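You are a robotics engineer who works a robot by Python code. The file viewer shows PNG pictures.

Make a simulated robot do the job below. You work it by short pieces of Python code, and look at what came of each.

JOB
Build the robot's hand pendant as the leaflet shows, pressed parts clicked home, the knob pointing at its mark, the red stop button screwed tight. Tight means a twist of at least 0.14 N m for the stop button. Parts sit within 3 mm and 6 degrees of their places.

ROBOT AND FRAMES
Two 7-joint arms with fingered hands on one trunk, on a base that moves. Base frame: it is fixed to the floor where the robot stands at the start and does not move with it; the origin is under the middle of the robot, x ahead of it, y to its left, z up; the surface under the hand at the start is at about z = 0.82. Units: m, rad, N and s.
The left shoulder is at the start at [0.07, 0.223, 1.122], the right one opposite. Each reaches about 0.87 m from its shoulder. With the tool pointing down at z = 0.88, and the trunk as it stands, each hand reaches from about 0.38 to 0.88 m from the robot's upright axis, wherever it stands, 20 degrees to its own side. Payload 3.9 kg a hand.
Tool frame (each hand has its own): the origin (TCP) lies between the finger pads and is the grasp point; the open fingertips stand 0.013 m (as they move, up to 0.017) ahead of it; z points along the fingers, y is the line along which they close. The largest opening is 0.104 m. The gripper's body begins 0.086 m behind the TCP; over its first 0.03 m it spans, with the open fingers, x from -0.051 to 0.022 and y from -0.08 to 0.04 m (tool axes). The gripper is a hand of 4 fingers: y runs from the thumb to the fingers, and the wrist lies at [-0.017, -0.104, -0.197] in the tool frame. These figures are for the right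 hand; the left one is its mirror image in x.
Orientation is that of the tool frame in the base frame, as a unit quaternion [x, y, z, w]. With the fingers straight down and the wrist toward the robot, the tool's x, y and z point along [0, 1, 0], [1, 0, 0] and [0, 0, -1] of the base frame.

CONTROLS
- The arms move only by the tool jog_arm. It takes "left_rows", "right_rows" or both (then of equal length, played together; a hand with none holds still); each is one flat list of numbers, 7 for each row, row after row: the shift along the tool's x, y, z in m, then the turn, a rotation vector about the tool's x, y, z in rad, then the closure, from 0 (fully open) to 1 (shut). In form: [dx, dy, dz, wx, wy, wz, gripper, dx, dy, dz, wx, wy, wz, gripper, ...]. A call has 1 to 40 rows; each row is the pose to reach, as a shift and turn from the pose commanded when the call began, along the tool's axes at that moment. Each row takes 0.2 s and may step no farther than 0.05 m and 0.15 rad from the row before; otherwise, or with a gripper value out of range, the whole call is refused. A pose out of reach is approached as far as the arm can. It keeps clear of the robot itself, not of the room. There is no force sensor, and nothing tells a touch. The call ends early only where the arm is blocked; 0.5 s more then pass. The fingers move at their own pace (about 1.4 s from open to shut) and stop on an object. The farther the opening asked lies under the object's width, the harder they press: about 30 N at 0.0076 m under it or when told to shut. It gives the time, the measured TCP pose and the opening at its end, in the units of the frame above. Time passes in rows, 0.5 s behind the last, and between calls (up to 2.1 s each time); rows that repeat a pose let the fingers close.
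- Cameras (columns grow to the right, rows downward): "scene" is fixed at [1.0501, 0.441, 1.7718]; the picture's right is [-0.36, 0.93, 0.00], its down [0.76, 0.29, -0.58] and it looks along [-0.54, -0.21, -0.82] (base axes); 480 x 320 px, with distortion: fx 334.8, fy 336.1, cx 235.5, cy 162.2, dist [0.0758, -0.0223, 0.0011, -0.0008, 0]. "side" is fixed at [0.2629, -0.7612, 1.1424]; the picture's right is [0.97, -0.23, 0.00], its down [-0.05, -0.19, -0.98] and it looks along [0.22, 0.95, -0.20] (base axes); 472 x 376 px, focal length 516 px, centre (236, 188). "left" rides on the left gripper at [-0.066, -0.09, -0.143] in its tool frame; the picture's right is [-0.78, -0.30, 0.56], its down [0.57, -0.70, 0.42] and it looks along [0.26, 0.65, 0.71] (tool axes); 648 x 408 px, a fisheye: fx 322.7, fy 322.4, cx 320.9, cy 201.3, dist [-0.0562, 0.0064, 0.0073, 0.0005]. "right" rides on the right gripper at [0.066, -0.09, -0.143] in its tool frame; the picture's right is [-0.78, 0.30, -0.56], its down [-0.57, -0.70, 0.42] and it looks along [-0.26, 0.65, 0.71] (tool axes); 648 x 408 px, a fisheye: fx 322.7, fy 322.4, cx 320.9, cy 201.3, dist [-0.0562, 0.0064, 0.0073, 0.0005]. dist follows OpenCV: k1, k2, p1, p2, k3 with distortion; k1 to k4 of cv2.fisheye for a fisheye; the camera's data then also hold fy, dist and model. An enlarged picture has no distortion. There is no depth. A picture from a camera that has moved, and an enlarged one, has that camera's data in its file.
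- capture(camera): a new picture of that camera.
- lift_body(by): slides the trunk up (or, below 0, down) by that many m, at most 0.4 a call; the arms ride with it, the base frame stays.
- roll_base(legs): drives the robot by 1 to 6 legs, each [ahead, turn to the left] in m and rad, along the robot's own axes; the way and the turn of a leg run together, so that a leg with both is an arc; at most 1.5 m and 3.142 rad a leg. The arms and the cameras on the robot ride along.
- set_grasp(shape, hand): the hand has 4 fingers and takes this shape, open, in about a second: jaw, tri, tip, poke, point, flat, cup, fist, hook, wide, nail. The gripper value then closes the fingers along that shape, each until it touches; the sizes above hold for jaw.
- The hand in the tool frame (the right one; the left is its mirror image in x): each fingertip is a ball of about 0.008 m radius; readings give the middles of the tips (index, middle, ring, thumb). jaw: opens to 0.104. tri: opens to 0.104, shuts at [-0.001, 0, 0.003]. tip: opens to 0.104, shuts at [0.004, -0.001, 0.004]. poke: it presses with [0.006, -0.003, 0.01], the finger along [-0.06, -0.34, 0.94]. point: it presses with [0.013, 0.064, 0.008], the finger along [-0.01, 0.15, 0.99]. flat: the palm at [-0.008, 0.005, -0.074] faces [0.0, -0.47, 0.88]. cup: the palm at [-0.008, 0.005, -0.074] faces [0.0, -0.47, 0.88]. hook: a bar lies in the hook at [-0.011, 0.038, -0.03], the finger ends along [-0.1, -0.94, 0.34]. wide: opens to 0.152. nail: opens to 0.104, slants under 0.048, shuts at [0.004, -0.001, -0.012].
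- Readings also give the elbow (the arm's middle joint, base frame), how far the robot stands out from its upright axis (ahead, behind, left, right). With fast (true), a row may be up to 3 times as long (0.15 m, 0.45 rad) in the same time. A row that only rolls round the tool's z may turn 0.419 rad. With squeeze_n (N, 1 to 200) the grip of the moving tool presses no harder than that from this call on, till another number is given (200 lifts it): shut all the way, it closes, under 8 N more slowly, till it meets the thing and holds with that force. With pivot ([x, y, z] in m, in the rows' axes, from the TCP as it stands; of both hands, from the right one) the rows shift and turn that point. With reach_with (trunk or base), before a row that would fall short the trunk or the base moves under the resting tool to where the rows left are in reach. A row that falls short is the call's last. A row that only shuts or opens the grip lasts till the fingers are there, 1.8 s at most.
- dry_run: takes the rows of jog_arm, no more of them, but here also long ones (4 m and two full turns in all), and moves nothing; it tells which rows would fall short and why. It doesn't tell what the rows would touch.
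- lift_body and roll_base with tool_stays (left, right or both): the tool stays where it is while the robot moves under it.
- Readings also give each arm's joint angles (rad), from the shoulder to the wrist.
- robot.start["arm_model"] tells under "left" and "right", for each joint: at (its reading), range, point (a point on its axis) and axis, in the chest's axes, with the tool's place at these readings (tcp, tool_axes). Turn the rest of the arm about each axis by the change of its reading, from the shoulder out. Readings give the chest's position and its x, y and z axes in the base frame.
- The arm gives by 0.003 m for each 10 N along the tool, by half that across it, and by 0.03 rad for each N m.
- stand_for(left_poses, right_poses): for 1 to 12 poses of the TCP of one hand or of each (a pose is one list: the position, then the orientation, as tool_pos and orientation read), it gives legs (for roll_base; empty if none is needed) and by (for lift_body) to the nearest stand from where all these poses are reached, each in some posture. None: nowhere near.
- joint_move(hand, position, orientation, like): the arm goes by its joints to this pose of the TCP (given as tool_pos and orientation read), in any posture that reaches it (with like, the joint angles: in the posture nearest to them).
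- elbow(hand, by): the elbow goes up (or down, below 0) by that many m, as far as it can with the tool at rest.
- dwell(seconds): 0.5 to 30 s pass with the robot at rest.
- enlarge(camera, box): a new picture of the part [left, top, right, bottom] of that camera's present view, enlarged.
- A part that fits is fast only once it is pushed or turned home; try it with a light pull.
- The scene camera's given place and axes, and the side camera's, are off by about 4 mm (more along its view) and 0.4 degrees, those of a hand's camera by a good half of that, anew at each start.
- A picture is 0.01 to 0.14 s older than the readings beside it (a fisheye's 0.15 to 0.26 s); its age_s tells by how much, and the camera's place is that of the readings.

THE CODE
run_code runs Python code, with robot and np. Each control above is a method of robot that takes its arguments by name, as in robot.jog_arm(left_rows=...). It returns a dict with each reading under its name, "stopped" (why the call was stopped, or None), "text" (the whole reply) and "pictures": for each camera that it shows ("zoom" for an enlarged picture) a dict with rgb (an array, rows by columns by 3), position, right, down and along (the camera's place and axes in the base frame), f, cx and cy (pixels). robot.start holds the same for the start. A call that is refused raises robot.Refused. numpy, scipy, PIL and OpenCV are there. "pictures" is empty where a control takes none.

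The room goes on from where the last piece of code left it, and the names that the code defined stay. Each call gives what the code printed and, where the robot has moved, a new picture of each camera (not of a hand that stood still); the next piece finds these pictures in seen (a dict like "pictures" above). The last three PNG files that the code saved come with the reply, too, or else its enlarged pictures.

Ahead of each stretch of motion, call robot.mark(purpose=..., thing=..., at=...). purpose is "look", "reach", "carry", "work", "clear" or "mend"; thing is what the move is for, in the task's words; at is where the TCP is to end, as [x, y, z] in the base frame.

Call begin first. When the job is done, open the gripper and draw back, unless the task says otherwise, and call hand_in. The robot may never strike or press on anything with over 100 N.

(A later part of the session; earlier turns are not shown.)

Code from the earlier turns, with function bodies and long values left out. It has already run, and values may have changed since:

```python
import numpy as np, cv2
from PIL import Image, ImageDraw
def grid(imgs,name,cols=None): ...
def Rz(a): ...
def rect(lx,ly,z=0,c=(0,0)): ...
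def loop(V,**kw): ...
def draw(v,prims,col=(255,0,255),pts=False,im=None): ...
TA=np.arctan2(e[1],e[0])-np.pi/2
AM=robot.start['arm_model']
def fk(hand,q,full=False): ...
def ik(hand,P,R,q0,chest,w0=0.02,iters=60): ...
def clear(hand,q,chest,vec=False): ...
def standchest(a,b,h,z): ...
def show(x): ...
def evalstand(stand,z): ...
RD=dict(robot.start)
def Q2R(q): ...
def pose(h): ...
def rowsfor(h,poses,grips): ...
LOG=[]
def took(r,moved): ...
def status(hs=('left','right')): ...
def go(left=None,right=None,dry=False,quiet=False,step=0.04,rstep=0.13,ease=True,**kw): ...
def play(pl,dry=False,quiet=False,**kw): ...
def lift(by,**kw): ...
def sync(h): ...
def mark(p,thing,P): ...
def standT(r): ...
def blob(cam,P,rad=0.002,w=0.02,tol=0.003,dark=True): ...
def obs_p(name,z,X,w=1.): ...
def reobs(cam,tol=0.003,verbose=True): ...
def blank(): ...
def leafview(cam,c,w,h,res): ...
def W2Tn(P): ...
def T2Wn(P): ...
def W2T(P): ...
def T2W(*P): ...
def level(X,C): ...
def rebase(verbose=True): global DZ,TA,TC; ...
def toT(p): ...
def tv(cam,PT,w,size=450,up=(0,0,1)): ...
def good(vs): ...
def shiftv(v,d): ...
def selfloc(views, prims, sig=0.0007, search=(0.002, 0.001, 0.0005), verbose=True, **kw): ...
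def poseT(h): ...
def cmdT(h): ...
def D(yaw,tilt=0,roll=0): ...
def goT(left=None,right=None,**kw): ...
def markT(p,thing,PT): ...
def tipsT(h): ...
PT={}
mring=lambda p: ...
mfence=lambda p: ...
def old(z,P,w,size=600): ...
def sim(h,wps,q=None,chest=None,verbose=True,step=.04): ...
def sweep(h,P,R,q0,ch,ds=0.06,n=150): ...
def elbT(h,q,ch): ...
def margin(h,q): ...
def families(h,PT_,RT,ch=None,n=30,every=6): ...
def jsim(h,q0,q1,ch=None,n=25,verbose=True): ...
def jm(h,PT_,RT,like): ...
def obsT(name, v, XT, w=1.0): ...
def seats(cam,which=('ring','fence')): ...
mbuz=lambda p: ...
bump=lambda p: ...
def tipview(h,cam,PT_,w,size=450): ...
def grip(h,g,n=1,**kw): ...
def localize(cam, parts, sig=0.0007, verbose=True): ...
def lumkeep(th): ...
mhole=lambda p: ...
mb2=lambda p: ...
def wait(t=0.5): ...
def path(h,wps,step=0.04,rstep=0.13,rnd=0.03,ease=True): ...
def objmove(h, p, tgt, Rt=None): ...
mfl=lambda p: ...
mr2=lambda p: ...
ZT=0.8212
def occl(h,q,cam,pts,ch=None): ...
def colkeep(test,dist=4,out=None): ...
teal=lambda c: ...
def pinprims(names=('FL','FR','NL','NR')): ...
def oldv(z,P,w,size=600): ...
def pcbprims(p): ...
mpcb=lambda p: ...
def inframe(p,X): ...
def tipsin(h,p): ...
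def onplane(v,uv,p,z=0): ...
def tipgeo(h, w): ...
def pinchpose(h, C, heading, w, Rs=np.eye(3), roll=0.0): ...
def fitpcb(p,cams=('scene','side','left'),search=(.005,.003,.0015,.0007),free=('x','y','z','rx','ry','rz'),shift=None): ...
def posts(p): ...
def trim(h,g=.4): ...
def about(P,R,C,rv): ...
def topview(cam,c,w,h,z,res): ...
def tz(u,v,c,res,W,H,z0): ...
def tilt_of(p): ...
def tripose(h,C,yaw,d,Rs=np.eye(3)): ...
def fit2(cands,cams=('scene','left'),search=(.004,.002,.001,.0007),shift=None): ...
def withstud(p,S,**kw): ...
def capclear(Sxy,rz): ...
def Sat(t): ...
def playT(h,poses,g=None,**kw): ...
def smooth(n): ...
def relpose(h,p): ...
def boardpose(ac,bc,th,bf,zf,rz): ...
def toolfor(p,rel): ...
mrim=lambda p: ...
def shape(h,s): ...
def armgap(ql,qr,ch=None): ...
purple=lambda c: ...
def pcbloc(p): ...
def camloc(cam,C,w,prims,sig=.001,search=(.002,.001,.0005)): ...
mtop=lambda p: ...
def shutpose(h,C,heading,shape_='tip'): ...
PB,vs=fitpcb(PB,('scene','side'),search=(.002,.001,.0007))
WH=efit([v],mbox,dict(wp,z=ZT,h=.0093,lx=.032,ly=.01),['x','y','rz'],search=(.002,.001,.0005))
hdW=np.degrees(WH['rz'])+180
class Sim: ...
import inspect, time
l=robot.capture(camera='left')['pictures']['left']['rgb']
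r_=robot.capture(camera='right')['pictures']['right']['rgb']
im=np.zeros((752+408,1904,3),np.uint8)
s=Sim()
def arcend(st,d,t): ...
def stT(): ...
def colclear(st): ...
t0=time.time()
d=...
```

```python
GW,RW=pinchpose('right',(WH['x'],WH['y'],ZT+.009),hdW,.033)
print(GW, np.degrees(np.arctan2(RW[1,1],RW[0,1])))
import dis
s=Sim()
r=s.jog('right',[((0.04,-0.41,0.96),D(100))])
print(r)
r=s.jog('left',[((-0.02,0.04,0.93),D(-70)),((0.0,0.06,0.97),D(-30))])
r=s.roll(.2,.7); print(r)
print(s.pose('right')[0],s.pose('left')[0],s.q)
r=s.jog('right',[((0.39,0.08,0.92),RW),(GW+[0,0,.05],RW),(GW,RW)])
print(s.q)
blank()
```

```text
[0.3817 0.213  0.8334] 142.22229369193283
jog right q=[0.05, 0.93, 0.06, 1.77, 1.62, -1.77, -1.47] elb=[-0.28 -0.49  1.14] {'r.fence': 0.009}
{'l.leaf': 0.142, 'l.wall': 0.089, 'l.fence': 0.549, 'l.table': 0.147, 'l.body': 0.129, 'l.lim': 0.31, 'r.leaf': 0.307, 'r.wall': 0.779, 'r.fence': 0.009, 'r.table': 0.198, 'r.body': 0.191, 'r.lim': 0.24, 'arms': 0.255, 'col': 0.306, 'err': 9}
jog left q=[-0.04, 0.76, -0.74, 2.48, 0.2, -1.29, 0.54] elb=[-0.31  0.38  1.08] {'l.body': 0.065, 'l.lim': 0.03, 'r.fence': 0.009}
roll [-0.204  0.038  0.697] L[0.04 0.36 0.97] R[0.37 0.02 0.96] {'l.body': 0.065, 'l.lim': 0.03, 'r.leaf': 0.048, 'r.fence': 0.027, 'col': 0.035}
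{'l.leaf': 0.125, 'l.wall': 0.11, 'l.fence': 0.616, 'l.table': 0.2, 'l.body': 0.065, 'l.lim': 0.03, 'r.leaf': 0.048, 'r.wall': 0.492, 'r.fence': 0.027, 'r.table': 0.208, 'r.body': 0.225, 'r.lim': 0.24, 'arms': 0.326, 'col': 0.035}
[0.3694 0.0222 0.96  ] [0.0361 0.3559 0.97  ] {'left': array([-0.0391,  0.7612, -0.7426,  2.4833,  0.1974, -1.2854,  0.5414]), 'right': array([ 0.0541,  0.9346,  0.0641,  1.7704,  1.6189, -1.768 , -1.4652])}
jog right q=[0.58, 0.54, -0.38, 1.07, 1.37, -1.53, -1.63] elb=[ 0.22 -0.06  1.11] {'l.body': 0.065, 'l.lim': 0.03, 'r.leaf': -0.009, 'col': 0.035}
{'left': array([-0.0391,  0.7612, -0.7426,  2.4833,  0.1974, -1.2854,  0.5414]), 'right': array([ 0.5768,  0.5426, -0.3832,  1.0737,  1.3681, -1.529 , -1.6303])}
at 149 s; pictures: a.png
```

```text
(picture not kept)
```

```python
import copy
def mn(m,keys): return min(m[k] for k in keys if k in m)
res=[]
t0=time.time()
for a in(-0.03,0.02,0.07):
  for b in(-0.36,-0.40,-0.44):
    for z in(0.93,):
      for yaw in(0,25,50,75):
        s=Sim(); m1=s.jog('right',[((a,b,z),D(yaw))],v=False); m2=s.roll(.2,.7,v=False)
        ks=['r.leaf','r.fence','r.table','r.body']
        res.append((round(min(mn(m1,ks),mn(m2,ks),m1['r.lim']*.3),3),a,b,z,yaw,m1['r.fence'],m2['r.leaf'],m1['r.lim'],np.round(s.q['right'],2).tolist()))
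res.sort(reverse=True)
for r in res[:10]: print(r)
print(time.time()-t0)
st=arcend(stT(),.2,.7); ch=standchest(*st,1.302)
F=families('right',GW,RW,ch,n=20,every=4)
blank()
```

```text
(0.06, 0.02, -0.44, 0.93, 0, 0.06, 0.065, 0.26, [-0.46, 0.53, 0.19, 2.23, 0.57, -1.14, 0.06])
(0.058, 0.02, -0.4, 0.93, 25, 0.058, 0.063, 0.28, [-0.43, 0.64, 0.19, 2.22, 0.9, -1.17, -0.33])
(0.051, -0.03, -0.4, 0.93, 25, 0.058, 0.054, 0.17, [-0.61, 0.59, 0.25, 2.34, 0.93, -1.14, -0.39])
(0.051, -0.03, -0.44, 0.93, 0, 0.06, 0.099, 0.17, [-0.62, 0.47, 0.25, 2.34, 0.59, -1.11, -0.0])
(0.049, 0.02, -0.4, 0.93, 0, 0.085, 0.049, 0.22, [-0.46, 0.5, 0.09, 2.29, 0.45, -1.16, 0.15])
(0.045, 0.07, -0.4, 0.93, 25, 0.058, 0.045, 0.36, [-0.26, 0.67, 0.12, 2.09, 0.89, -1.18, -0.29])
(0.044, 0.07, -0.36, 0.93, 75, 0.053, 0.044, 0.4, [-0.01, 0.83, 0.02, 1.88, 1.42, -1.47, -1.07])
(0.043, 0.07, -0.36, 0.93, 50, 0.067, 0.043, 0.37, [-0.16, 0.75, 0.07, 2.04, 1.17, -1.28, -0.66])
(0.033, -0.03, -0.4, 0.93, 0, 0.085, 0.061, 0.11, [-0.64, 0.45, 0.13, 2.4, 0.46, -1.11, 0.09])
(0.032, 0.02, -0.36, 0.93, 50, 0.067, 0.032, 0.32, [-0.34, 0.74, 0.14, 2.18, 1.18, -1.27, -0.68])
5.407755136489868
family 0
   [ 1.33  0.73 -2.51  0.92  0.3   1.02  0.69] elb [ 0.28 -0.    1.27] leaf 0.069 m 0.05
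   [ 1.27  0.77 -2.37  0.89  0.14  1.03  0.76] elb [ 0.28 -0.02  1.26] leaf 0.069 m 0.20
   [ 1.21  0.8  -2.22  0.85 -0.01  1.04  0.82] elb [ 0.28 -0.03  1.25] leaf 0.069 m 0.35
   [ 1.14  0.82 -2.06  0.82 -0.17  1.06  0.88] elb [ 0.28 -0.04  1.23] leaf 0.068 m 0.51
   [ 1.08  0.82 -1.9   0.79 -0.32  1.09  0.93] elb [ 0.28 -0.05  1.22] leaf 0.066 m 0.66
   [ 1.01  0.82 -1.74  0.76 -0.47  1.13  0.98] elb [ 0.28 -0.05  1.21] leaf 0.062 m 0.72
   [ 0.95  0.81 -1.57  0.73 -0.62  1.16  1.02] elb [ 0.27 -0.06  1.2 ] leaf 0.059 m 0.70
   [ 0.89  0.79 -1.41  0.71 -0.77  1.2   1.05] elb [ 0.27 -0.06  1.19] leaf 0.054 m 0.67
   [ 0.83  0.77 -1.24  0.68 -0.93  1.25  1.08] elb [ 0.26 -0.06  1.17] leaf 0.05 m 0.65
   [ 0.79  0.74 -1.08  0.67 -1.08  1.29  1.1 ] elb [ 0.25 -0.06  1.16] leaf 0.046 m 0.63
   [ 0.74  0.7  -0.91  0.65 -1.23  1.34  1.12] elb [ 0.25 -0.06  1.15] leaf 0.041 m 0.62
   [ 0.7   0.66 -0.74  0.64 -1.39  1.39  1.13] elb [ 0.24 -0.06  1.14] leaf 0.036 m 0.61
   [ 0.67  0.61 -0.58  0.64 -1.55  1.43  1.13] elb [ 0.23 -0.05  1.13] leaf 0.032 m 0.57
   [ 0.64  0.56 -0.41  0.64 -1.71  1.48  1.13] elb [ 0.23 -0.05  1.13] leaf 0.027 m 0.52
   [ 0.62  0.51 -0.25  0.64 -1.87  1.53  1.12] elb [ 0.22 -0.05  1.12] leaf 0.021 m 0.48
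   [ 0.61  0.46 -0.09  0.65 -2.03  1.58  1.11] elb [ 0.21 -0.04  1.11] leaf 0.015 m 0.43
   [ 0.6   0.4   0.07  0.67 -2.19  1.62  1.09] elb [ 0.2  -0.03  1.11] leaf 0.007 m 0.38
   [ 0.6   0.34  0.23  0.69 -2.35  1.67  1.06] elb [ 0.2  -0.02  1.1 ] leaf -0.003 m 0.34
   [ 0.6   0.27  0.38  0.71 -2.51  1.71  1.03] elb [ 0.19 -0.01  1.09] leaf -0.013 m 0.30
   [ 0.61  0.21  0.53  0.74 -2.67  1.75  0.99] elb [ 0.18 -0.    1.09] leaf -0.024 m 0.19
family 1
   [ 1.43  0.56 -2.51  0.77 -2.82 -1.09 -2.24] elb [0.27 0.05 1.28] leaf 0.07 m 0.04
family 2
   [ 1.27  0.78 -1.93  0.93  2.8  -1.02 -1.98] elb [ 0.28 -0.01  1.26] leaf 0.07 m 0.06
   [ 1.21  0.81 -1.78  0.97  2.65 -1.03 -1.92] elb [ 0.28 -0.02  1.25] leaf 0.07 m 0.22
   [ 1.13  0.84 -1.63  1.    2.5  -1.05 -1.85] elb [ 0.28 -0.04  1.24] leaf 0.068 m 0.37
   [ 1.05  0.85 -1.48  1.03  2.35 -1.08 -1.79] elb [ 0.28 -0.05  1.23] leaf 0.061 m 0.51
   [ 0.97  0.85 -1.32  1.05  2.21 -1.12 -1.74] elb [ 0.28 -0.06  1.21] leaf 0.053 m 0.66
   [ 0.88  0.84 -1.16  1.07  2.07 -1.17 -1.69] elb [ 0.27 -0.07  1.2 ] leaf 0.044 m 0.80
   [ 0.8   0.81 -1.    1.08  1.93 -1.23 -1.66] elb [ 0.26 -0.07  1.18] leaf 0.034 m 0.77
   [ 0.73  0.76 -0.84  1.08  1.79 -1.3  -1.63] elb [ 0.25 -0.08  1.16] leaf 0.024 m 0.71
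   [ 0.66  0.7  -0.68  1.08  1.65 -1.38 -1.62] elb [ 0.24 -0.07  1.14] leaf 0.013 m 0.63
   [ 0.61  0.63 -0.53  1.08  1.51 -1.45 -1.62] elb [ 0.23 -0.07  1.13] leaf 0.002 m 0.55
   [ 0.58  0.54 -0.38  1.07  1.37 -1.53 -1.63] elb [ 0.22 -0.06  1.11] leaf -0.009 m 0.48
   [ 0.56  0.45 -0.24  1.06  1.22 -1.61 -1.66] elb [ 0.2  -0.05  1.1 ] leaf -0.019 m 0.40
   [ 0.55  0.36 -0.09  1.05  1.07 -1.67 -1.69] elb [ 0.19 -0.03  1.09] leaf -0.03 m 0.33
   [ 0.56  0.27  0.05  1.03  0.91 -1.73 -1.74] elb [ 0.18 -0.01  1.09] leaf -0.036 m 0.27
   [ 0.59  0.19  0.19  1.    0.76 -1.78 -1.8 ] elb [0.17 0.01 1.09] leaf -0.041 m 0.23
   [ 0.62  0.11  0.33  0.97  0.6  -1.81 -1.86] elb [0.16 0.03 1.09] leaf -0.039 m 0.19
   [ 0.67  0.05  0.47  0.95  0.44 -1.83 -1.92] elb [0.16 0.04 1.09] leaf -0.034 m 0.17
   [ 0.72 -0.01  0.62  0.91  0.29 -1.84 -1.99] elb [0.15 0.06 1.1 ] leaf -0.031 m 0.16
   [ 0.78 -0.05  0.77  0.88  0.13 -1.84 -2.06] elb [0.15 0.08 1.11] leaf -0.032 m 0.17
   [ 0.85 -0.08  0.93  0.85 -0.02 -1.83 -2.12] elb [0.15 0.09 1.12] leaf -0.034 m 0.18
   [ 0.92 -0.1   1.09  0.82 -0.17 -1.81 -2.17] elb [0.15 0.1  1.13] leaf -0.034 m 0.20
   [ 0.98 -0.11  1.25  0.79 -0.32 -1.78 -2.23] elb [0.16 0.11 1.15] leaf -0.029 m 0.22
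   [ 1.05 -0.1   1.41  0.76 -0.47 -1.75 -2.27] elb [0.16 0.11 1.16] leaf -0.021 m 0.26
   [ 1.11 -0.09  1.58  0.73 -0.62 -1.71 -2.31] elb [0.17 0.12 1.17] leaf -0.013 m 0.30
   [ 1.17 -0.07  1.75  0.71 -0.77 -1.67 -2.35] elb [0.17 0.12 1.18] leaf -0.004 m 0.33
   [ 1.23 -0.05  1.91  0.68 -0.92 -1.63 -2.37] elb [0.18 0.12 1.2 ] leaf 0.005 m 0.36
   [ 1.27 -0.01  2.08  0.67 -1.07 -1.58 -2.39] elb [0.19 0.12 1.21] leaf 0.014 m 0.39
   [ 1.32  0.03  2.24  0.65 -1.23 -1.53 -2.41] elb [0.2  0.12 1.22] leaf 0.022 m 0.32
   [ 1.35  0.07  2.41  0.64 -1.39 -1.48 -2.42] elb [0.2  0.12 1.23] leaf 0.031 m 0.16
family 3
   [ 0.82 -0.08  1.31  0.93  2.8   1.84  0.69] elb [0.15 0.07 1.11] leaf -0.04 m 0.06
   [ 0.89 -0.11  1.47  0.97  2.65  1.83  0.62] elb [0.15 0.09 1.12] leaf -0.035 m 0.18
   [ 0.97 -0.13  1.62  1.    2.51  1.81  0.56] elb [0.15 0.1  1.14] leaf -0.03 m 0.20
   [ 1.05 -0.14  1.78  1.03  2.36  1.77  0.5 ] elb [0.15 0.12 1.15] leaf -0.03 m 0.24
   [ 1.14 -0.13  1.94  1.05  2.23  1.73  0.45] elb [0.16 0.12 1.17] leaf -0.031 m 0.27
   [ 1.22 -0.1   2.1   1.06  2.09  1.67  0.4 ] elb [0.17 0.13 1.19] leaf -0.023 m 0.30
   [ 1.3  -0.06  2.26  1.07  1.95  1.6   0.36] elb [0.18 0.13 1.21] leaf -0.011 m 0.30
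   [ 1.37 -0.    2.42  1.08  1.81  1.53  0.34] elb [0.19 0.13 1.22] leaf 0.002 m 0.15
at 149 s; pictures: a.png
```

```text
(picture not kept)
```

```python
res=[]
for a in(0.0,0.03,0.06):
  for b in(0.0,0.04,0.08):
    for z in(0.93,):
      for yaw in(-45,-20,0):
        s=Sim(); m1=s.jog('left',[((-0.0175,0.0365,0.90),cmdT('left')[1]),((a,b,z),D(yaw))],v=False); s.jog('right',[((0.02,-0.41,0.93),D(20))],v=False); m2=s.roll(.2,.7,v=False)
        ks=['l.leaf','l.wall','l.table','l.body']
        res.append((round(min(mn(m1,ks),mn(m2,ks),m1['l.lim']*.5),3),a,b,z,yaw,m2['l.wall'],m2['l.leaf'],m1['l.body'],m1['l.lim'],np.round(s.q['left'],2).tolist(),s.pose('left')[0].round(2)))
res.sort(key=lambda r:-r[0])
for r in res[:6]: print(r)
qW=ik('right',T2W(GW),Rz(TA)@RW,np.array([1.13,0.84,-1.63,1.0,2.5,-1.05,-1.85]),ch)[0]
s=Sim(); s.jog('right',[((0.02,-0.41,0.93),D(20))]); s.roll(.2,.7); qpark=s.q['right'].copy()
for Pp_ in[(0.39,0.213,0.89),(0.40,0.15,0.90),(0.41,0.08,0.91),(0.42,0.0,0.92),(0.42,-0.06,0.93)]:
    s2=copy.deepcopy(s); s2.q['right']=qW.copy()
    m=s2.jog('right',[(GW+[0,0,.045],RW),(Pp_,RW)],v=False); print(Pp_,np.round(s2.q['right'],2),m['r.leaf'],m['r.lim'])
    jsim('right',qpark,s2.q['right'],ch)
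blank()
```

```text
(0.076, 0.03, 0.04, 0.93, -20, 0.079, 0.076, 0.079, 0.18, [0.15, 0.78, -0.95, 2.3, 0.07, -1.25, 0.89], array([0.07, 0.36, 0.93]))
(0.067, 0.03, 0.08, 0.93, -20, 0.067, 0.092, 0.091, 0.16, [0.09, 0.91, -0.88, 2.35, 0.13, -1.15, 0.87], array([0.05, 0.39, 0.93]))
(0.067, 0.03, 0.08, 0.93, 0, 0.108, 0.091, 0.067, 0.16, [0.04, 0.72, -0.89, 2.3, -0.11, -1.41, 1.1], array([0.05, 0.39, 0.93]))
(0.067, 0.06, 0.08, 0.93, 0, 0.094, 0.067, 0.092, 0.19, [0.13, 0.71, -0.87, 2.23, -0.03, -1.4, 1.1], array([0.07, 0.41, 0.93]))
(0.059, 0.03, 0.0, 0.93, -20, 0.093, 0.059, 0.071, 0.2, [0.21, 0.65, -1.02, 2.24, 0.01, -1.32, 0.91], array([0.1 , 0.33, 0.93]))
(0.057, 0.03, 0.04, 0.93, 0, 0.121, 0.077, 0.057, 0.18, [0.1, 0.59, -0.96, 2.24, -0.16, -1.48, 1.12], array([0.07, 0.36, 0.93]))
jog right q=[-0.44, 0.62, 0.2, 2.23, 0.85, -1.15, -0.26] elb=[-0.42 -0.42  1.09] {'r.fence': 0.056}
roll [-0.204  0.038  0.697] L[0.04 0.32 0.86] R[0.35 0.01 0.93] {'l.leaf': 0.068, 'l.wall': 0.012, 'col': 0.035}
(0.39, 0.213, 0.89) [ 1.23  0.96 -1.65  1.15  2.51 -1.07 -1.77] 0.072 0.36
jsim {'leaf': -0.048, 'wall': 0.266, 'fence': 0.221, 'table': 0.095, 'body': 0.173} tcp [[0.35, 0.01, 0.93], [0.3, 0.14, 0.89], [0.24, 0.22, 0.87], [0.2, 0.25, 0.85], [0.22, 0.24, 0.84], [0.28, 0.23, 0.85], [0.39, 0.21, 0.89]]
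(0.4, 0.15, 0.9) [ 1.22  1.13 -1.67  1.27  2.52 -1.09 -1.84] 0.053 0.34
jsim {'leaf': -0.047, 'wall': 0.294, 'fence': 0.221, 'table': 0.11, 'body': 0.173} tcp [[0.35, 0.01, 0.93], [0.3, 0.14, 0.9], [0.24, 0.21, 0.88], [0.21, 0.22, 0.86], [0.24, 0.21, 0.85], [0.3, 0.18, 0.86], [0.4, 0.15, 0.9]]
(0.41, 0.08, 0.91) [ 1.19  1.29 -1.68  1.35  2.54 -1.13 -1.93] 0.047 0.33
jsim {'leaf': -0.048, 'wall': 0.322, 'fence': 0.221, 'table': 0.118, 'body': 0.173} tcp [[0.35, 0.01, 0.93], [0.3, 0.13, 0.9], [0.25, 0.19, 0.88], [0.23, 0.19, 0.86], [0.26, 0.16, 0.85], [0.32, 0.12, 0.86], [0.41, 0.08, 0.91]]
(0.42, 0.0, 0.92) [ 1.15  1.44 -1.69  1.36  2.56 -1.21 -2.05] 0.044 0.3
jsim {'leaf': -0.047, 'wall': 0.351, 'fence': 0.221, 'table': 0.12, 'body': 0.173} tcp [[0.35, 0.01, 0.93], [0.3, 0.12, 0.9], [0.25, 0.16, 0.87], [0.24, 0.15, 0.85], [0.28, 0.1, 0.85], [0.34, 0.05, 0.87], [0.42, -0.0, 0.92]]
(0.42, -0.06, 0.93) [ 1.12  1.55 -1.7   1.38  2.57 -1.26 -2.15] 0.042 0.29
jsim {'leaf': -0.045, 'wall': 0.37, 'fence': 0.221, 'table': 0.122, 'body': 0.173} tcp [[0.35, 0.01, 0.93], [0.3, 0.11, 0.89], [0.26, 0.14, 0.86], [0.25, 0.12, 0.84], [0.29, 0.06, 0.85], [0.35, 0.0, 0.88], [0.42, -0.06, 0.93]]
at 149 s; pictures: a.png
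```

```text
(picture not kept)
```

```python
def simelbow(s,h,by,v=True):
    ch=s.ch() ; q0=s.q[h]; P,R=fk(h,q0); P=ch[1]@P+ch[0]; R=ch[1]@R
    f=sweep(h,P,R,q0,ch); f=np.array(f); i0=int(np.argmin(np.linalg.norm(f-q0,axis=1))); z=np.array([elbT(h,q,ch)[2] for q in f])
    sg=1 if (z[min(i0+1,len(z)-1)]-z[max(i0-1,0)])*by>0 else -1; i=i0; m={}
    while 0<=i+sg<len(f) and abs(z[i]-z[i0])<abs(by) and (z[i+sg]-z[i])*by>0:
        i+=sg
        for k,x in clear(h,f[i],ch).items(): m[k]=min(m.get(k,9),x)
    s.q[h]=f[i].copy()
    if v: print('elbow',round(z[i]-z[i0],3),np.round(f[i],2),elbT(h,f[i],ch).round(2),m)
    return m
s=Sim(); s.jog('left',[((-0.0175,0.0365,0.90),cmdT('left')[1]),((0.03,0.05,0.93),D(-15))]); s.jog('right',[((0.02,-0.41,0.93),D(20))]); s.roll(.2,.7)
for by in(.1,.15,.2,.25):
    s2=copy.deepcopy(s); simelbow(s2,'right',by)
    m=s2.jog('right',[((0.42,0.03,0.91),D(110)),((0.405,0.15,0.89),RW),(GW+[0,0,.045],RW),(GW,RW)]); print('   ',m['r.leaf'],m['r.lim'],m['r.body'],m['err'])
blank()
```

```text
jog left q=[0.12, 0.77, -0.94, 2.3, 0.02, -1.29, 0.95] elb=[-0.26  0.38  1.08] {'l.lim': 0.18}
jog right q=[-0.44, 0.62, 0.2, 2.23, 0.85, -1.15, -0.26] elb=[-0.42 -0.42  1.09] {'r.fence': 0.056}
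roll [-0.204  0.038  0.697] L[0.07 0.37 0.93] R[0.35 0.01 0.93] {'col': 0.035}
elbow 0.107 [-0.58  1.1   0.08  2.23  0.95 -0.77  0.04] [ 0.08 -0.34  1.19] {'leaf': 0.071, 'wall': 0.519, 'fence': 0.158, 'table': 0.167, 'body': 0.179}
jog right q=[0.64, 0.67, -0.61, 1.08, 1.59, -1.41, -1.62] elb=[ 0.24 -0.07  1.14] {'r.leaf': 0.008, 'col': 0.035}
    0.008 0.33 0.174 9
elbow 0.155 [-0.62  1.3   0.03  2.22  0.95 -0.61  0.19] [ 0.11 -0.35  1.24] {'leaf': 0.071, 'wall': 0.519, 'fence': 0.153, 'table': 0.167, 'body': 0.179}
jog right q=[0.66, 0.7, -0.67, 1.08, 1.64, -1.38, -1.62] elb=[ 0.24 -0.07  1.14] {'r.leaf': 0.013, 'col': 0.035}
    0.013 0.33 0.178 9
elbow 0.205 [-0.66  1.51 -0.03  2.21  0.88 -0.43  0.39] [ 0.14 -0.34  1.29] {'leaf': 0.071, 'wall': 0.519, 'fence': 0.153, 'table': 0.167, 'body': 0.179}
jog right q=[0.68, 0.72, -0.73, 1.09, 1.7, -1.35, -1.62] elb=[ 0.25 -0.08  1.15] {'r.leaf': 0.017, 'col': 0.035}
    0.017 0.34 0.182 9
elbow 0.251 [-0.68  1.71 -0.13  2.18  0.62 -0.24  0.76] [ 0.16 -0.32  1.34] {'leaf': 0.071, 'wall': 0.519, 'fence': 0.153, 'table': 0.167, 'body': 0.179}
jog right q=[0.74, 0.77, -0.87, 1.08, 1.82, -1.29, -1.64] elb=[ 0.26 -0.08  1.17] {'r.leaf': 0.026, 'col': 0.035}
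    0.026 0.35 0.189 9
at 149 s; pictures: a.png
```

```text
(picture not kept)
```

```python
for pre,yw in[((0.42,-0.02,0.91),142),((0.42,0.03,0.91),142),((0.42,0.08,0.91),142),((0.44,0.10,0.91),142)]:
  s1=copy.deepcopy(s); m=s1.jog('right',[(pre,D(yw))]); print('PRE',pre,m['r.leaf'])
  for by in(.1,.15,.2):
    s2=copy.deepcopy(s1); simelbow(s2,'right',by)
    m=s2.jog('right',[(GW+[0.005,-.02,.05],RW),(GW+[0,0,.02],RW),(GW,RW)]); print('   ',m['r.leaf'],m['r.lim'],m['r.body'],m['err'])
blank()
```

```text
jog right q=[0.16, 0.96, -0.04, 1.44, 1.59, -1.76, -1.74] elb=[ 0.2  -0.22  1.14] {'col': 0.035}
PRE (0.42, -0.02, 0.91) 0.077
elbow 0.103 [ 0.4   1.36 -0.68  1.43  2.09 -1.4  -1.85] [ 0.24 -0.24  1.25] {'leaf': 0.126, 'wall': 0.535, 'fence': 0.26, 'table': 0.212, 'body': 0.229}
jog right q=[0.74, 0.77, -0.87, 1.08, 1.82, -1.29, -1.64] elb=[ 0.26 -0.08  1.17] {'r.leaf': 0.026, 'col': 0.035}
    0.026 0.62 0.189 9
elbow 0.151 [ 0.76  1.47 -1.21  1.41  2.33 -1.26 -1.96] [ 0.26 -0.22  1.3 ] {'leaf': 0.126, 'wall': 0.535, 'fence': 0.26, 'table': 0.212, 'body': 0.229}
jog right q=[0.93, 0.85, -1.25, 1.06, 2.15, -1.14, -1.72] elb=[ 0.28 -0.06  1.21] {'r.leaf': 0.044, 'col': 0.035}
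    0.044 0.55 0.2 9
elbow 0.201 [ 1.33  1.41 -2.    1.34  2.7  -1.15 -2.17] [ 0.28 -0.17  1.35] {'leaf': 0.126, 'wall': 0.535, 'fence': 0.26, 'table': 0.212, 'body': 0.229}
jog right q=[1.24, 0.8, -1.86, 0.95, 2.72, -1.03, -1.95] elb=[ 0.28 -0.02  1.26] {'r.leaf': 0.044, 'r.lim': 0.13, 'col': 0.035}
    0.044 0.13 0.196 9
jog right q=[0.26, 0.91, -0.12, 1.42, 1.56, -1.73, -1.67] elb=[ 0.21 -0.2   1.14] {'col': 0.035}
PRE (0.42, 0.03, 0.91) 0.075
elbow 0.101 [ 0.52  1.29 -0.76  1.42  2.06 -1.37 -1.76] [ 0.25 -0.21  1.24] {'leaf': 0.114, 'wall': 0.485, 'fence': 0.285, 'table': 0.212, 'body': 0.219}
jog right q=[0.76, 0.78, -0.91, 1.08, 1.85, -1.27, -1.64] elb=[ 0.26 -0.08  1.17] {'r.leaf': 0.029, 'col': 0.035}
    0.029 0.65 0.191 9
elbow 0.152 [ 0.88  1.39 -1.29  1.4   2.33 -1.23 -1.88] [ 0.27 -0.19  1.29] {'leaf': 0.114, 'wall': 0.485, 'fence': 0.285, 'table': 0.212, 'body': 0.219}
jog right q=[0.97, 0.85, -1.31, 1.05, 2.2, -1.12, -1.73] elb=[ 0.28 -0.06  1.21] {'r.leaf': 0.046, 'col': 0.035}
    0.046 0.55 0.201 9
elbow 0.202 [ 1.35  1.32 -1.98  1.32  2.7  -1.11 -2.09] [ 0.29 -0.15  1.34] {'leaf': 0.114, 'wall': 0.485, 'fence': 0.285, 'table': 0.212, 'body': 0.219}
jog right q=[1.24, 0.8, -1.85, 0.95, 2.72, -1.03, -1.95] elb=[ 0.28 -0.02  1.26] {'r.leaf': 0.046, 'r.lim': 0.14, 'col': 0.035}
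    0.046 0.14 0.196 9
jog right q=[0.37, 0.85, -0.2, 1.38, 1.53, -1.7, -1.62] elb=[ 0.22 -0.17  1.14] {'col': 0.035}
PRE (0.42, 0.08, 0.91) 0.073
elbow 0.103 [ 0.67  1.22 -0.89  1.38  2.06 -1.33 -1.7 ] [ 0.26 -0.18  1.24] {'leaf': 0.087, 'wall': 0.435, 'fence': 0.316, 'table': 0.212, 'body': 0.208}
jog right q=[0.8, 0.81, -0.99, 1.08, 1.92, -1.24, -1.65] elb=[ 0.26 -0.07  1.18] {'r.leaf': 0.033, 'col': 0.035}
    0.033 0.69 0.194 9
elbow 0.152 [ 0.98  1.29 -1.36  1.35  2.33 -1.2  -1.82] [ 0.28 -0.16  1.29] {'leaf': 0.087, 'wall': 0.435, 'fence': 0.316, 'table': 0.212, 'body': 0.208}
jog right q=[1.0, 0.86, -1.37, 1.04, 2.25, -1.11, -1.75] elb=[ 0.28 -0.06  1.22] {'r.leaf': 0.051, 'col': 0.035}
    0.051 0.54 0.201 9
elbow 0.202 [ 1.39  1.21 -2.    1.27  2.73 -1.09 -2.04] [ 0.29 -0.11  1.34] {'leaf': 0.087, 'wall': 0.435, 'fence': 0.316, 'table': 0.212, 'body': 0.208}
jog right q=[1.25, 0.79, -1.88, 0.94, 2.75, -1.03, -1.96] elb=[ 0.28 -0.01  1.26] {'r.leaf': 0.051, 'r.lim': 0.1, 'col': 0.035}
    0.051 0.1 0.195 9
jog right q=[0.49, 0.81, -0.24, 1.24, 1.51, -1.71, -1.65] elb=[ 0.23 -0.14  1.14] {'col': 0.035}
PRE (0.44, 0.1, 0.91) 0.071
elbow 0.103 [ 0.82  1.16 -1.04  1.22  2.12 -1.34 -1.75] [ 0.28 -0.15  1.25] {'leaf': 0.092, 'wall': 0.415, 'fence': 0.347, 'table': 0.219, 'body': 0.201}
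jog right q=[0.86, 0.83, -1.11, 1.07, 2.02, -1.19, -1.68] elb=[ 0.27 -0.07  1.19] {'r.leaf': 0.041, 'col': 0.035}
    0.041 0.7 0.197 9
elbow 0.151 [ 1.14  1.19 -1.56  1.18  2.45 -1.21 -1.89] [ 0.29 -0.12  1.29] {'leaf': 0.092, 'wall': 0.415, 'fence': 0.347, 'table': 0.219, 'body': 0.201}
jog right q=[1.09, 0.85, -1.55, 1.02, 2.42, -1.07, -1.82] elb=[ 0.28 -0.04  1.24] {'r.leaf': 0.058, 'col': 0.035}
    0.058 0.41 0.201 9
elbow 0.184 [ 1.39  1.1  -2.02  1.1   2.8  -1.15 -2.06] [ 0.3  -0.08  1.33] {'leaf': 0.092, 'wall': 0.415, 'fence': 0.347, 'table': 0.219, 'body': 0.201}
jog right q=[1.27, 0.77, -1.94, 0.93, 2.81, -1.02, -1.99] elb=[ 0.28 -0.01  1.26] {'r.leaf': 0.058, 'r.lim': 0.04, 'col': 0.035}
    0.058 0.04 0.194 9
at 149 s; pictures: a.png
```

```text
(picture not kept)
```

```python
s1=copy.deepcopy(s); s1.jog('right',[((0.44,0.10,0.91),RW)]); simelbow(s1,'right',.15); s1.jog('right',[(GW+[0.005,-.02,.05],RW),(GW+[0,0,.02],RW),(GW,RW)])
s1.jog('right',[(GW+[0,0,.05],RW),((0.43,0.10,0.91),D(130)),((0.36,-0.04,0.92),D(90))])
Gs,Rs_=pinchpose('right',(-0.022,0.081,0.8411+.012),90,.032)
for d,t in[(-.2,-.7),(-.2,-.5),(-.2,-.35),(-.2,-.15),(-.17,-.35)]:
    print('==',d,t); s2=copy.deepcopy(s1); s2.roll(d,t)
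    s2.jog('left',[((-0.05,0.30,0.93),D(0))])
    s2.jog('right',[(Gs+[0,0,.06],Rs_),(Gs,Rs_)])
    s2.jog('right',[(Gs+[0,0,.06],Rs_),((.154,-.041,.88),D(-23)),((.154,-.041,.835),D(-23))])
    s2.jog('right',[((.154,-.041,.89),D(-23)),((.024,.055,.89),D(0)),((.024,.055,.855),D(0))])
    s2.jog('right',[((.024,.055,.9),D(0)),((.109,-.262,.9),D(-2)),((.109,-.262,.84),D(-2))])
    s2.jog('right',[((.109,-.262,.92),D(-2)),((-.007,-.015,.92),D(90)),((-.007,-.015,.865),D(90))])
blank()
```

```text
jog right q=[0.5, 0.8, -0.24, 1.21, 1.52, -1.72, -1.67] elb=[ 0.23 -0.13  1.14] {'col': 0.035}
elbow 0.151 [ 1.16  1.17 -1.6   1.13  2.51 -1.23 -1.94] [ 0.29 -0.12  1.29] {'leaf': 0.093, 'wall': 0.416, 'fence': 0.35, 'table': 0.218, 'body': 0.2}
jog right q=[1.12, 0.84, -1.6, 1.01, 2.46, -1.06, -1.84] elb=[ 0.28 -0.04  1.24] {'r.leaf': 0.058, 'col': 0.035}
jog right q=[1.13, 1.9, -1.83, 1.98, 2.58, -0.45, -1.44] elb=[ 0.2  -0.28  1.39] {'r.leaf': 0.062, 'col': 0.035}
== -0.2 -0.7
roll [-0.388 -0.028 -0.003] L[0.03 0.05 0.93] R[-0.01 -0.45  0.92] {'r.fence': -0.023, 'col': 0.06}
jog left q=[-0.91, 1.32, -0.07, 2.45, 0.08, -0.67, 1.13] elb=[-0.44  0.46  1.27] {'l.wall': 0.049, 'l.lim': 0.03, 'r.fence': -0.023}
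jog right q=[0.94, 0.61, -1.67, 1.92, 0.57, -0.59, 0.48] elb=[-0.08 -0.36  1.17] {'l.wall': 0.053, 'l.lim': 0.07, 'r.fence': -0.026, 'r.lim': 0.13}
jog right q=[0.64, 0.37, -1.26, 1.5, 0.08, -1.44, 1.75] elb=[-0.13 -0.31  1.09] {'l.wall': 0.053, 'l.lim': 0.07, 'r.leaf': 0.06}
jog right q=[0.61, 0.34, -1.48, 1.78, -0.03, -1.5, 1.65] elb=[-0.14 -0.3   1.08] {'l.wall': 0.053, 'l.lim': 0.07, 'r.leaf': 0.067}
jog right q=[0.39, 1.15, -1.19, 1.95, 0.1, -0.86, 1.48] elb=[-0.22 -0.5   1.18] {'l.wall': 0.053, 'l.lim': 0.07, 'r.fence': -0.011}
jog right q=[1.04, 0.88, -1.71, 2.06, 1.0, -0.48, -0.04] elb=[-0.08 -0.42  1.23] {'l.wall': 0.053, 'l.lim': 0.07, 'r.fence': -0.015}
== -0.2 -0.5
roll [-0.382 -0.047  0.197] L[0.01 0.11 0.93] R[ 0.07 -0.39  0.92] {'r.fence': -0.017, 'col': 0.057}
jog left q=[-0.44, 1.34, -0.38, 2.4, 0.27, -0.75, 0.95] elb=[-0.46  0.45  1.23] {'l.wall': 0.066, 'l.lim': 0.09, 'r.fence': -0.017}
jog right q=[0.81, 0.77, -1.61, 2.01, 0.38, -0.63, 0.65] elb=[-0.03 -0.36  1.16] {'l.wall': 0.066, 'l.lim': 0.11, 'r.fence': -0.017, 'r.lim': 0.14}
jog right q=[0.54, 0.55, -1.2, 1.66, 0.08, -1.52, 1.86] elb=[-0.08 -0.33  1.09] {'l.wall': 0.066, 'l.lim': 0.11, 'r.leaf': 0.06}
jog right q=[0.55, 0.46, -1.44, 1.88, -0.05, -1.58, 1.76] elb=[-0.09 -0.31  1.08] {'l.wall': 0.066, 'l.lim': 0.11, 'r.leaf': 0.067}
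jog right q=[0.21, 1.36, -1.15, 2.06, -0.03, -0.85, 1.75] elb=[-0.17 -0.51  1.22] {'l.wall': 0.066, 'l.lim': 0.11, 'r.fence': -0.021}
jog right q=[0.88, 1.08, -1.66, 2.17, 0.72, -0.47, 0.2] elb=[-0.04 -0.43  1.22] {'l.wall': 0.066, 'l.lim': 0.11, 'r.fence': -0.023, 'r.lim': 0.14}
== -0.2 -0.35
roll [-0.376 -0.061  0.347] L[-0.01  0.16  0.93] R[ 0.13 -0.33  0.92] {'r.fence': 0.005, 'col': 0.055}
jog left q=[-0.13, 1.25, -0.57, 2.35, 0.39, -0.83, 0.77] elb=[-0.48  0.43  1.2 ] {'l.lim': 0.15, 'r.fence': 0.005}
jog right q=[0.71, 0.89, -1.56, 2.08, 0.25, -0.66, 0.78] elb=[-0.   -0.36  1.16] {'l.lim': 0.17, 'r.fence': 0.005, 'r.lim': 0.14}
jog right q=[0.45, 0.69, -1.16, 1.78, 0.08, -1.56, 1.95] elb=[-0.05 -0.34  1.1 ] {'l.lim': 0.17, 'r.leaf': 0.06}
jog right q=[0.49, 0.56, -1.4, 1.95, -0.06, -1.64, 1.85] elb=[-0.05 -0.31  1.08] {'l.lim': 0.17, 'r.leaf': 0.067}
jog right q=[0.07, 1.52, -1.14, 2.13, -0.15, -0.85, 2.0] elb=[-0.12 -0.51  1.26] {'l.lim': 0.17, 'r.fence': -0.01, 'r.lim': 0.14}
jog right q=[0.72, 1.21, -1.59, 2.24, 0.52, -0.46, 0.37] elb=[-0.02 -0.43  1.23] {'l.lim': 0.17, 'r.fence': -0.01, 'r.lim': 0.08}
== -0.2 -0.15
roll [-0.366 -0.078  0.547] L[-0.05  0.21  0.93] R[ 0.18 -0.24  0.92] {'r.fence': 0.049, 'col': 0.053}
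jog left q=[0.17, 1.08, -0.76, 2.24, 0.51, -0.91, 0.57] elb=[-0.5   0.39  1.16] {'r.fence': 0.049}
jog right q=[0.55, 1.03, -1.49, 2.16, 0.07, -0.69, 0.95] elb=[ 0.04 -0.35  1.17] {'r.fence': 0.049, 'r.lim': 0.13}
jog right q=[0.31, 0.86, -1.08, 1.93, 0.1, -1.61, 2.09] elb=[-0.   -0.35  1.11] {'r.leaf': 0.06, 'r.lim': 0.17}
jog right q=[0.4, 0.69, -1.35, 2.05, -0.07, -1.71, 1.98] elb=[-0.01 -0.3   1.09] {'r.leaf': 0.067}
jog right q=[-0.12, 1.69, -1.16, 2.19, -0.32, -0.87, 2.37] elb=[-0.04 -0.48  1.31] {'r.fence': 0.021, 'r.body': 0.053, 'r.lim': 0.05}
jog right q=[0.48, 1.37, -1.48, 2.31, 0.21, -0.43, 0.65] elb=[ 0.02 -0.42  1.24] {'r.fence': 0.024, 'r.lim': 0.03}
== -0.17 -0.35
roll [-0.351 -0.046  0.347] L[0.02 0.17 0.93] R[ 0.15 -0.31  0.92] {'r.fence': 0.02, 'col': 0.053}
jog left q=[-0.23, 1.28, -0.56, 2.41, 0.3, -0.81, 0.83] elb=[-0.47  0.44  1.21] {'l.lim': 0.1, 'r.fence': 0.02}
jog right q=[0.64, 0.92, -1.57, 2.15, 0.16, -0.69, 0.8] elb=[ 0.01 -0.36  1.16] {'l.lim': 0.1, 'r.fence': 0.019, 'r.lim': 0.1}
jog right q=[0.37, 0.72, -1.14, 1.87, 0.02, -1.59, 1.95] elb=[-0.04 -0.34  1.09] {'l.lim': 0.1, 'r.leaf': 0.06, 'r.lim': 0.19}
jog right q=[0.42, 0.58, -1.42, 2.01, -0.13, -1.67, 1.85] elb=[-0.05 -0.31  1.07] {'l.lim': 0.1, 'r.leaf': 0.067, 'r.body': 0.063}
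jog right q=[-0.0, 1.58, -1.14, 2.16, -0.25, -0.83, 2.09] elb=[-0.1  -0.5   1.28] {'l.lim': 0.1, 'r.fence': 0.001, 'r.body': 0.051, 'r.lim': 0.09}
jog right q=[0.64, 1.26, -1.58, 2.3, 0.4, -0.47, 0.42] elb=[-0.   -0.43  1.23] {'l.lim': 0.1, 'r.fence': 0.001, 'r.lim': 0.03}
at 149 s; pictures: a.png
```

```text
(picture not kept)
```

```python
s1=copy.deepcopy(s); s1.jog('right',[((0.44,0.10,0.91),RW)]); simelbow(s1,'right',.15); s1.jog('right',[(GW+[0.005,-.02,.05],RW),(GW+[0,0,.02],RW),(GW,RW)])
s1.jog('right',[(GW+[0,0,.05],RW),((0.44,0.08,0.91),RW)]); simelbow(s1,'right',-.19)
s1.jog('right',[((0.33,-0.02,0.92),D(75))])
for d,t in[(-.2,-.7),(-.2,-.5),(-.2,-.35)]:
    print('==',d,t); s2=copy.deepcopy(s1); s2.roll(d,t)
    s2.jog('left',[((0.03,0.30,0.93),D(0))])
    s2.jog('right',[(Gs+[0,0,.06],Rs_),(Gs,Rs_)])
    s2.jog('right',[(Gs+[0,0,.06],Rs_),((.154,-.041,.88),D(-23)),((.154,-.041,.835),D(-23))])
    s2.jog('right',[((.154,-.041,.89),D(-23)),((.024,.055,.89),D(0)),((.024,.055,.855),D(0))])
    s2.jog('right',[((.024,.055,.9),D(0)),((.109,-.262,.9),D(-2)),((.109,-.262,.84),D(-2))])
    s2.jog('right',[((.109,-.262,.92),D(-2)),((-.007,-.015,.92),D(90)),((-.007,-.015,.865),D(90))])
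blank()
```

```text
jog right q=[0.5, 0.8, -0.24, 1.21, 1.52, -1.72, -1.67] elb=[ 0.23 -0.13  1.14] {'col': 0.035}
elbow 0.151 [ 1.16  1.17 -1.6   1.13  2.51 -1.23 -1.94] [ 0.29 -0.12  1.29] {'leaf': 0.093, 'wall': 0.416, 'fence': 0.35, 'table': 0.218, 'body': 0.2}
jog right q=[1.12, 0.84, -1.6, 1.01, 2.46, -1.06, -1.84] elb=[ 0.28 -0.04  1.24] {'r.leaf': 0.058, 'col': 0.035}
jog right q=[1.15, 1.21, -1.61, 1.16, 2.52, -1.23, -1.96] elb=[ 0.29 -0.13  1.3 ] {'r.leaf': 0.059, 'col': 0.035}
elbow -0.192 [ 0.45  0.59  0.1   1.22  1.19 -1.93 -1.74] [ 0.21 -0.1   1.11] {'leaf': 0.068, 'wall': 0.436, 'fence': 0.336, 'table': 0.178, 'body': 0.167}
jog right q=[-0.3, 0.19, 0.45, 2.2, 0.85, -1.59, -0.84] elb=[-0.02 -0.18  1.03] {'r.lim': 0.1, 'col': 0.035}
== -0.2 -0.7
roll [-0.388 -0.028 -0.003] L[0.03 0.05 0.93] R[-0.02 -0.42  0.92] {'r.fence': 0.027, 'col': 0.06}
jog left q=[-0.46, 1.3, -0.27, 2.31, 0.32, -0.8, 1.01] elb=[-0.37  0.47  1.23] {'l.wall': 0.045, 'l.lim': 0.13, 'r.fence': 0.027}
jog right q=[-0.1, -0.11, -0.74, 1.83, 0.29, -1.31, -0.72] elb=[-0.32 -0.2   1.02] {'l.wall': 0.045, 'r.fence': 0.049, 'r.body': -0.007, 'r.lim': 0.14}
jog right q=[0.1, -0.34, -0.43, 1.31, -0.81, -1.17, 1.03] elb=[-0.27 -0.14  1.04] {'l.wall': 0.045, 'r.leaf': 0.06, 'r.body': -0.055, 'r.lim': 0.03}
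jog right q=[-0.25, -0.26, -0.86, 1.61, -0.8, -1.16, 0.82] elb=[-0.36 -0.16  1.03] {'l.wall': 0.045, 'r.leaf': 0.067, 'r.body': -0.055, 'r.lim': 0.03}
jog right q=[-0.17, 0.04, -0.18, 1.87, -0.1, -1.07, 0.19] elb=[-0.34 -0.26  1.01] {'l.wall': 0.045, 'r.body': -0.046, 'r.lim': 0.11}
jog right q=[0.04, 0.26, -0.66, 1.99, 0.7, -1.4, -0.79] elb=[-0.28 -0.31  1.02] {'l.wall': 0.045, 'r.body': 0.047}
== -0.2 -0.5
roll [-0.382 -0.047  0.197] L[0.01 0.11 0.93] R[ 0.06 -0.35  0.92] {'col': 0.057}
jog left q=[-0.06, 1.18, -0.53, 2.23, 0.44, -0.89, 0.8] elb=[-0.4   0.44  1.18] {}
jog right q=[-0.21, -0.08, -0.65, 1.94, 0.23, -1.28, -0.66] elb=[-0.31 -0.22  1.02] {'r.body': 0.002, 'r.lim': 0.15}
jog right q=[-0.02, -0.34, -0.3, 1.46, -0.87, -1.18, 1.03] elb=[-0.27 -0.15  1.03] {'r.leaf': 0.06, 'r.body': -0.055, 'r.lim': 0.03}
jog right q=[-0.35, -0.27, -0.76, 1.69, -0.88, -1.16, 0.86] elb=[-0.35 -0.17  1.04] {'r.leaf': 0.067, 'r.body': -0.053, 'r.lim': 0.03}
jog right q=[-0.35, 0.03, -0.07, 2.01, -0.12, -1.04, 0.24] elb=[-0.34 -0.27  1.02] {'r.body': -0.049, 'r.lim': 0.1}
jog right q=[-0.11, 0.35, -0.58, 2.13, 0.66, -1.33, -0.71] elb=[-0.26 -0.34  1.03] {'r.body': 0.045, 'r.lim': 0.17}
== -0.2 -0.35
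roll [-0.376 -0.061  0.347] L[-0.01  0.16  0.93] R[ 0.11 -0.3   0.92] {'col': 0.055}
jog left q=[0.16, 1.05, -0.68, 2.15, 0.5, -0.95, 0.67] elb=[-0.41  0.42  1.15] {}
jog right q=[-0.3, -0.07, -0.59, 2.02, 0.18, -1.25, -0.63] elb=[-0.3  -0.23  1.02] {'r.body': 0.001, 'r.lim': 0.14}
jog right q=[-0.1, -0.34, -0.22, 1.58, -0.89, -1.19, 1.04] elb=[-0.26 -0.15  1.03] {'r.leaf': 0.06, 'r.body': -0.055, 'r.lim': 0.03}
jog right q=[-0.42, -0.28, -0.69, 1.76, -0.93, -1.16, 0.91] elb=[-0.35 -0.18  1.04] {'r.leaf': 0.067, 'r.body': -0.054, 'r.lim': 0.03}
jog right q=[-0.49, 0.03, 0.0, 2.1, -0.12, -1.01, 0.3] elb=[-0.34 -0.29  1.04] {'r.body': -0.051, 'r.lim': 0.09}
jog right q=[-0.22, 0.45, -0.53, 2.22, 0.64, -1.25, -0.62] elb=[-0.24 -0.37  1.04] {'r.body': 0.042, 'r.lim': 0.08}
at 149 s; pictures: a.png
```

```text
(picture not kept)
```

```python
markT('clear','purple plug',(0.03,0.05,0.93))
goT(left=[((-0.0175,0.0365,0.895),cmdT('left')[1],None,0.02),((0.03,0.05,0.93),D(-15))],right=[((0.02,-0.41,0.93),D(20))])
s=Sim(); print(s.roll(.2,.7))
blank()
```

```text
left T [0.0299 0.0508 0.9306] err mm [-0.1  0.8  0.6] mrad [-4.  3. -2.] gap 0.0273 q [0.119, 0.759, -0.934, 2.304, 0.017, -1.29, 0.939] {'leaf': 0.118, 'wall': 0.138, 'fence': 0.561, 'table': 0.173, 'body': 0.074} chest z 1.3023
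right T [ 0.0204 -0.4102  0.9285] err mm [ 0.4 -0.2 -1.5] mrad [ 0. -3.  3.] gap 0.0709 q [-0.449, 0.611, 0.206, 2.225, 0.852, -1.154, -0.274] {'leaf': 0.455, 'wall': 0.776, 'fence': 0.056, 'table': 0.219, 'body': 0.171} chest z 1.3023
roll [-0.204  0.038  0.697] L[0.07 0.37 0.93] R[0.35 0.01 0.93] {'col': 0.035}
{'l.leaf': 0.081, 'l.wall': 0.088, 'l.fence': 0.58, 'l.table': 0.174, 'l.body': 0.074, 'l.lim': 0.21, 'r.leaf': 0.073, 'r.wall': 0.522, 'r.fence': 0.077, 'r.table': 0.158, 'r.body': 0.171, 'r.lim': 0.29, 'arms': 0.336, 'col': 0.035}
at 151 s; pictures: scene, right, left, side, a.png
```

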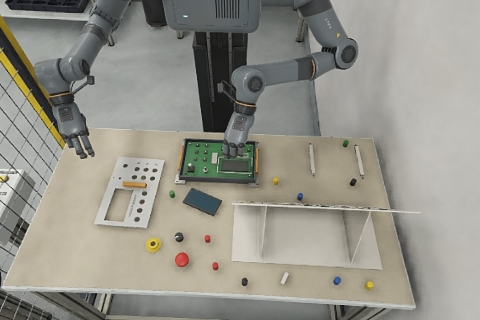

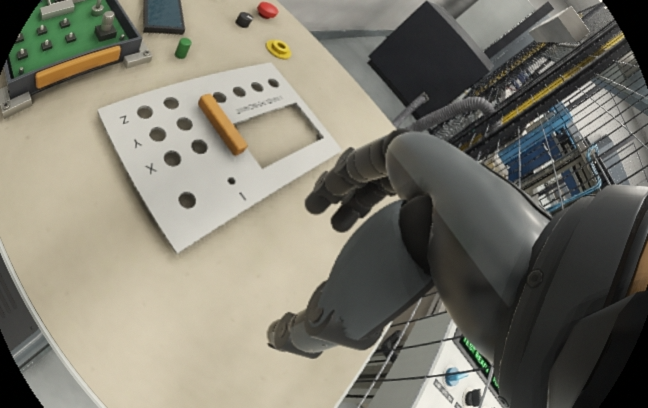

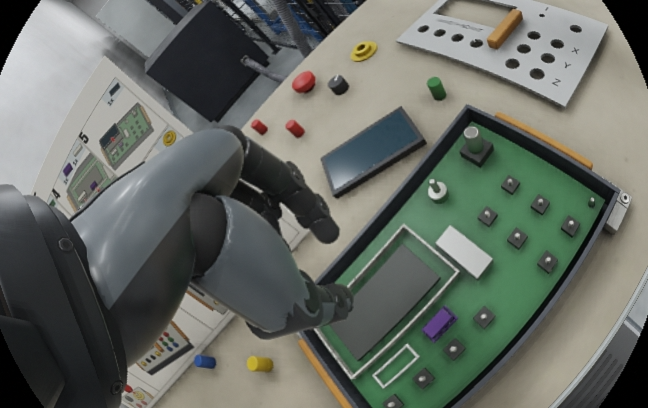

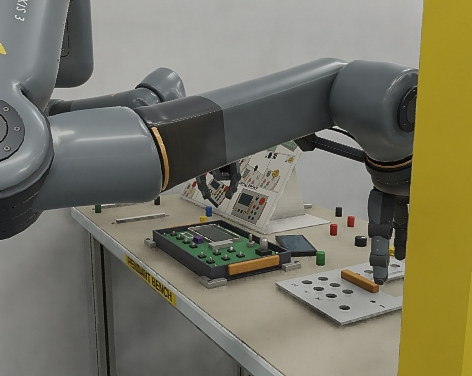

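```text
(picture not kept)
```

```python
wait(); 
print([ (l.get('stands out')) for l in LOG[:3]], robot.start['stands out'])
vs=[tv('left',(-0.2,-0.1,0.25),0.7,600),tv('right',(-0.2,-0.1,0.25),0.9,600),tv('side',(-0.1,0.5,0.6),0.5,600)]
ims=[]
for v in vs:
    if v.get('bad'): ims.append(v['rgb']); continue
    pr=[loop(rect(.486,.5,0.25,(-0.388,-0.028))),loop(rect(.04,.04,0.6,(-0.09,0.49))),loop(rect(.04,.04,0.7,(-0.09,0.49)))]
    ims.append(draw(v,pr))
grid(ims,'a.png')
```

```text
[[0.574, 0.243, 0.538, 0.319], [0.573, 0.243, 0.497, 0.314], [0.573, 0.243, 0.497, 0.314]] [0.573, 0.235, 0.538, 0.32]
at 152 s; pictures: scene, side, a.png
```

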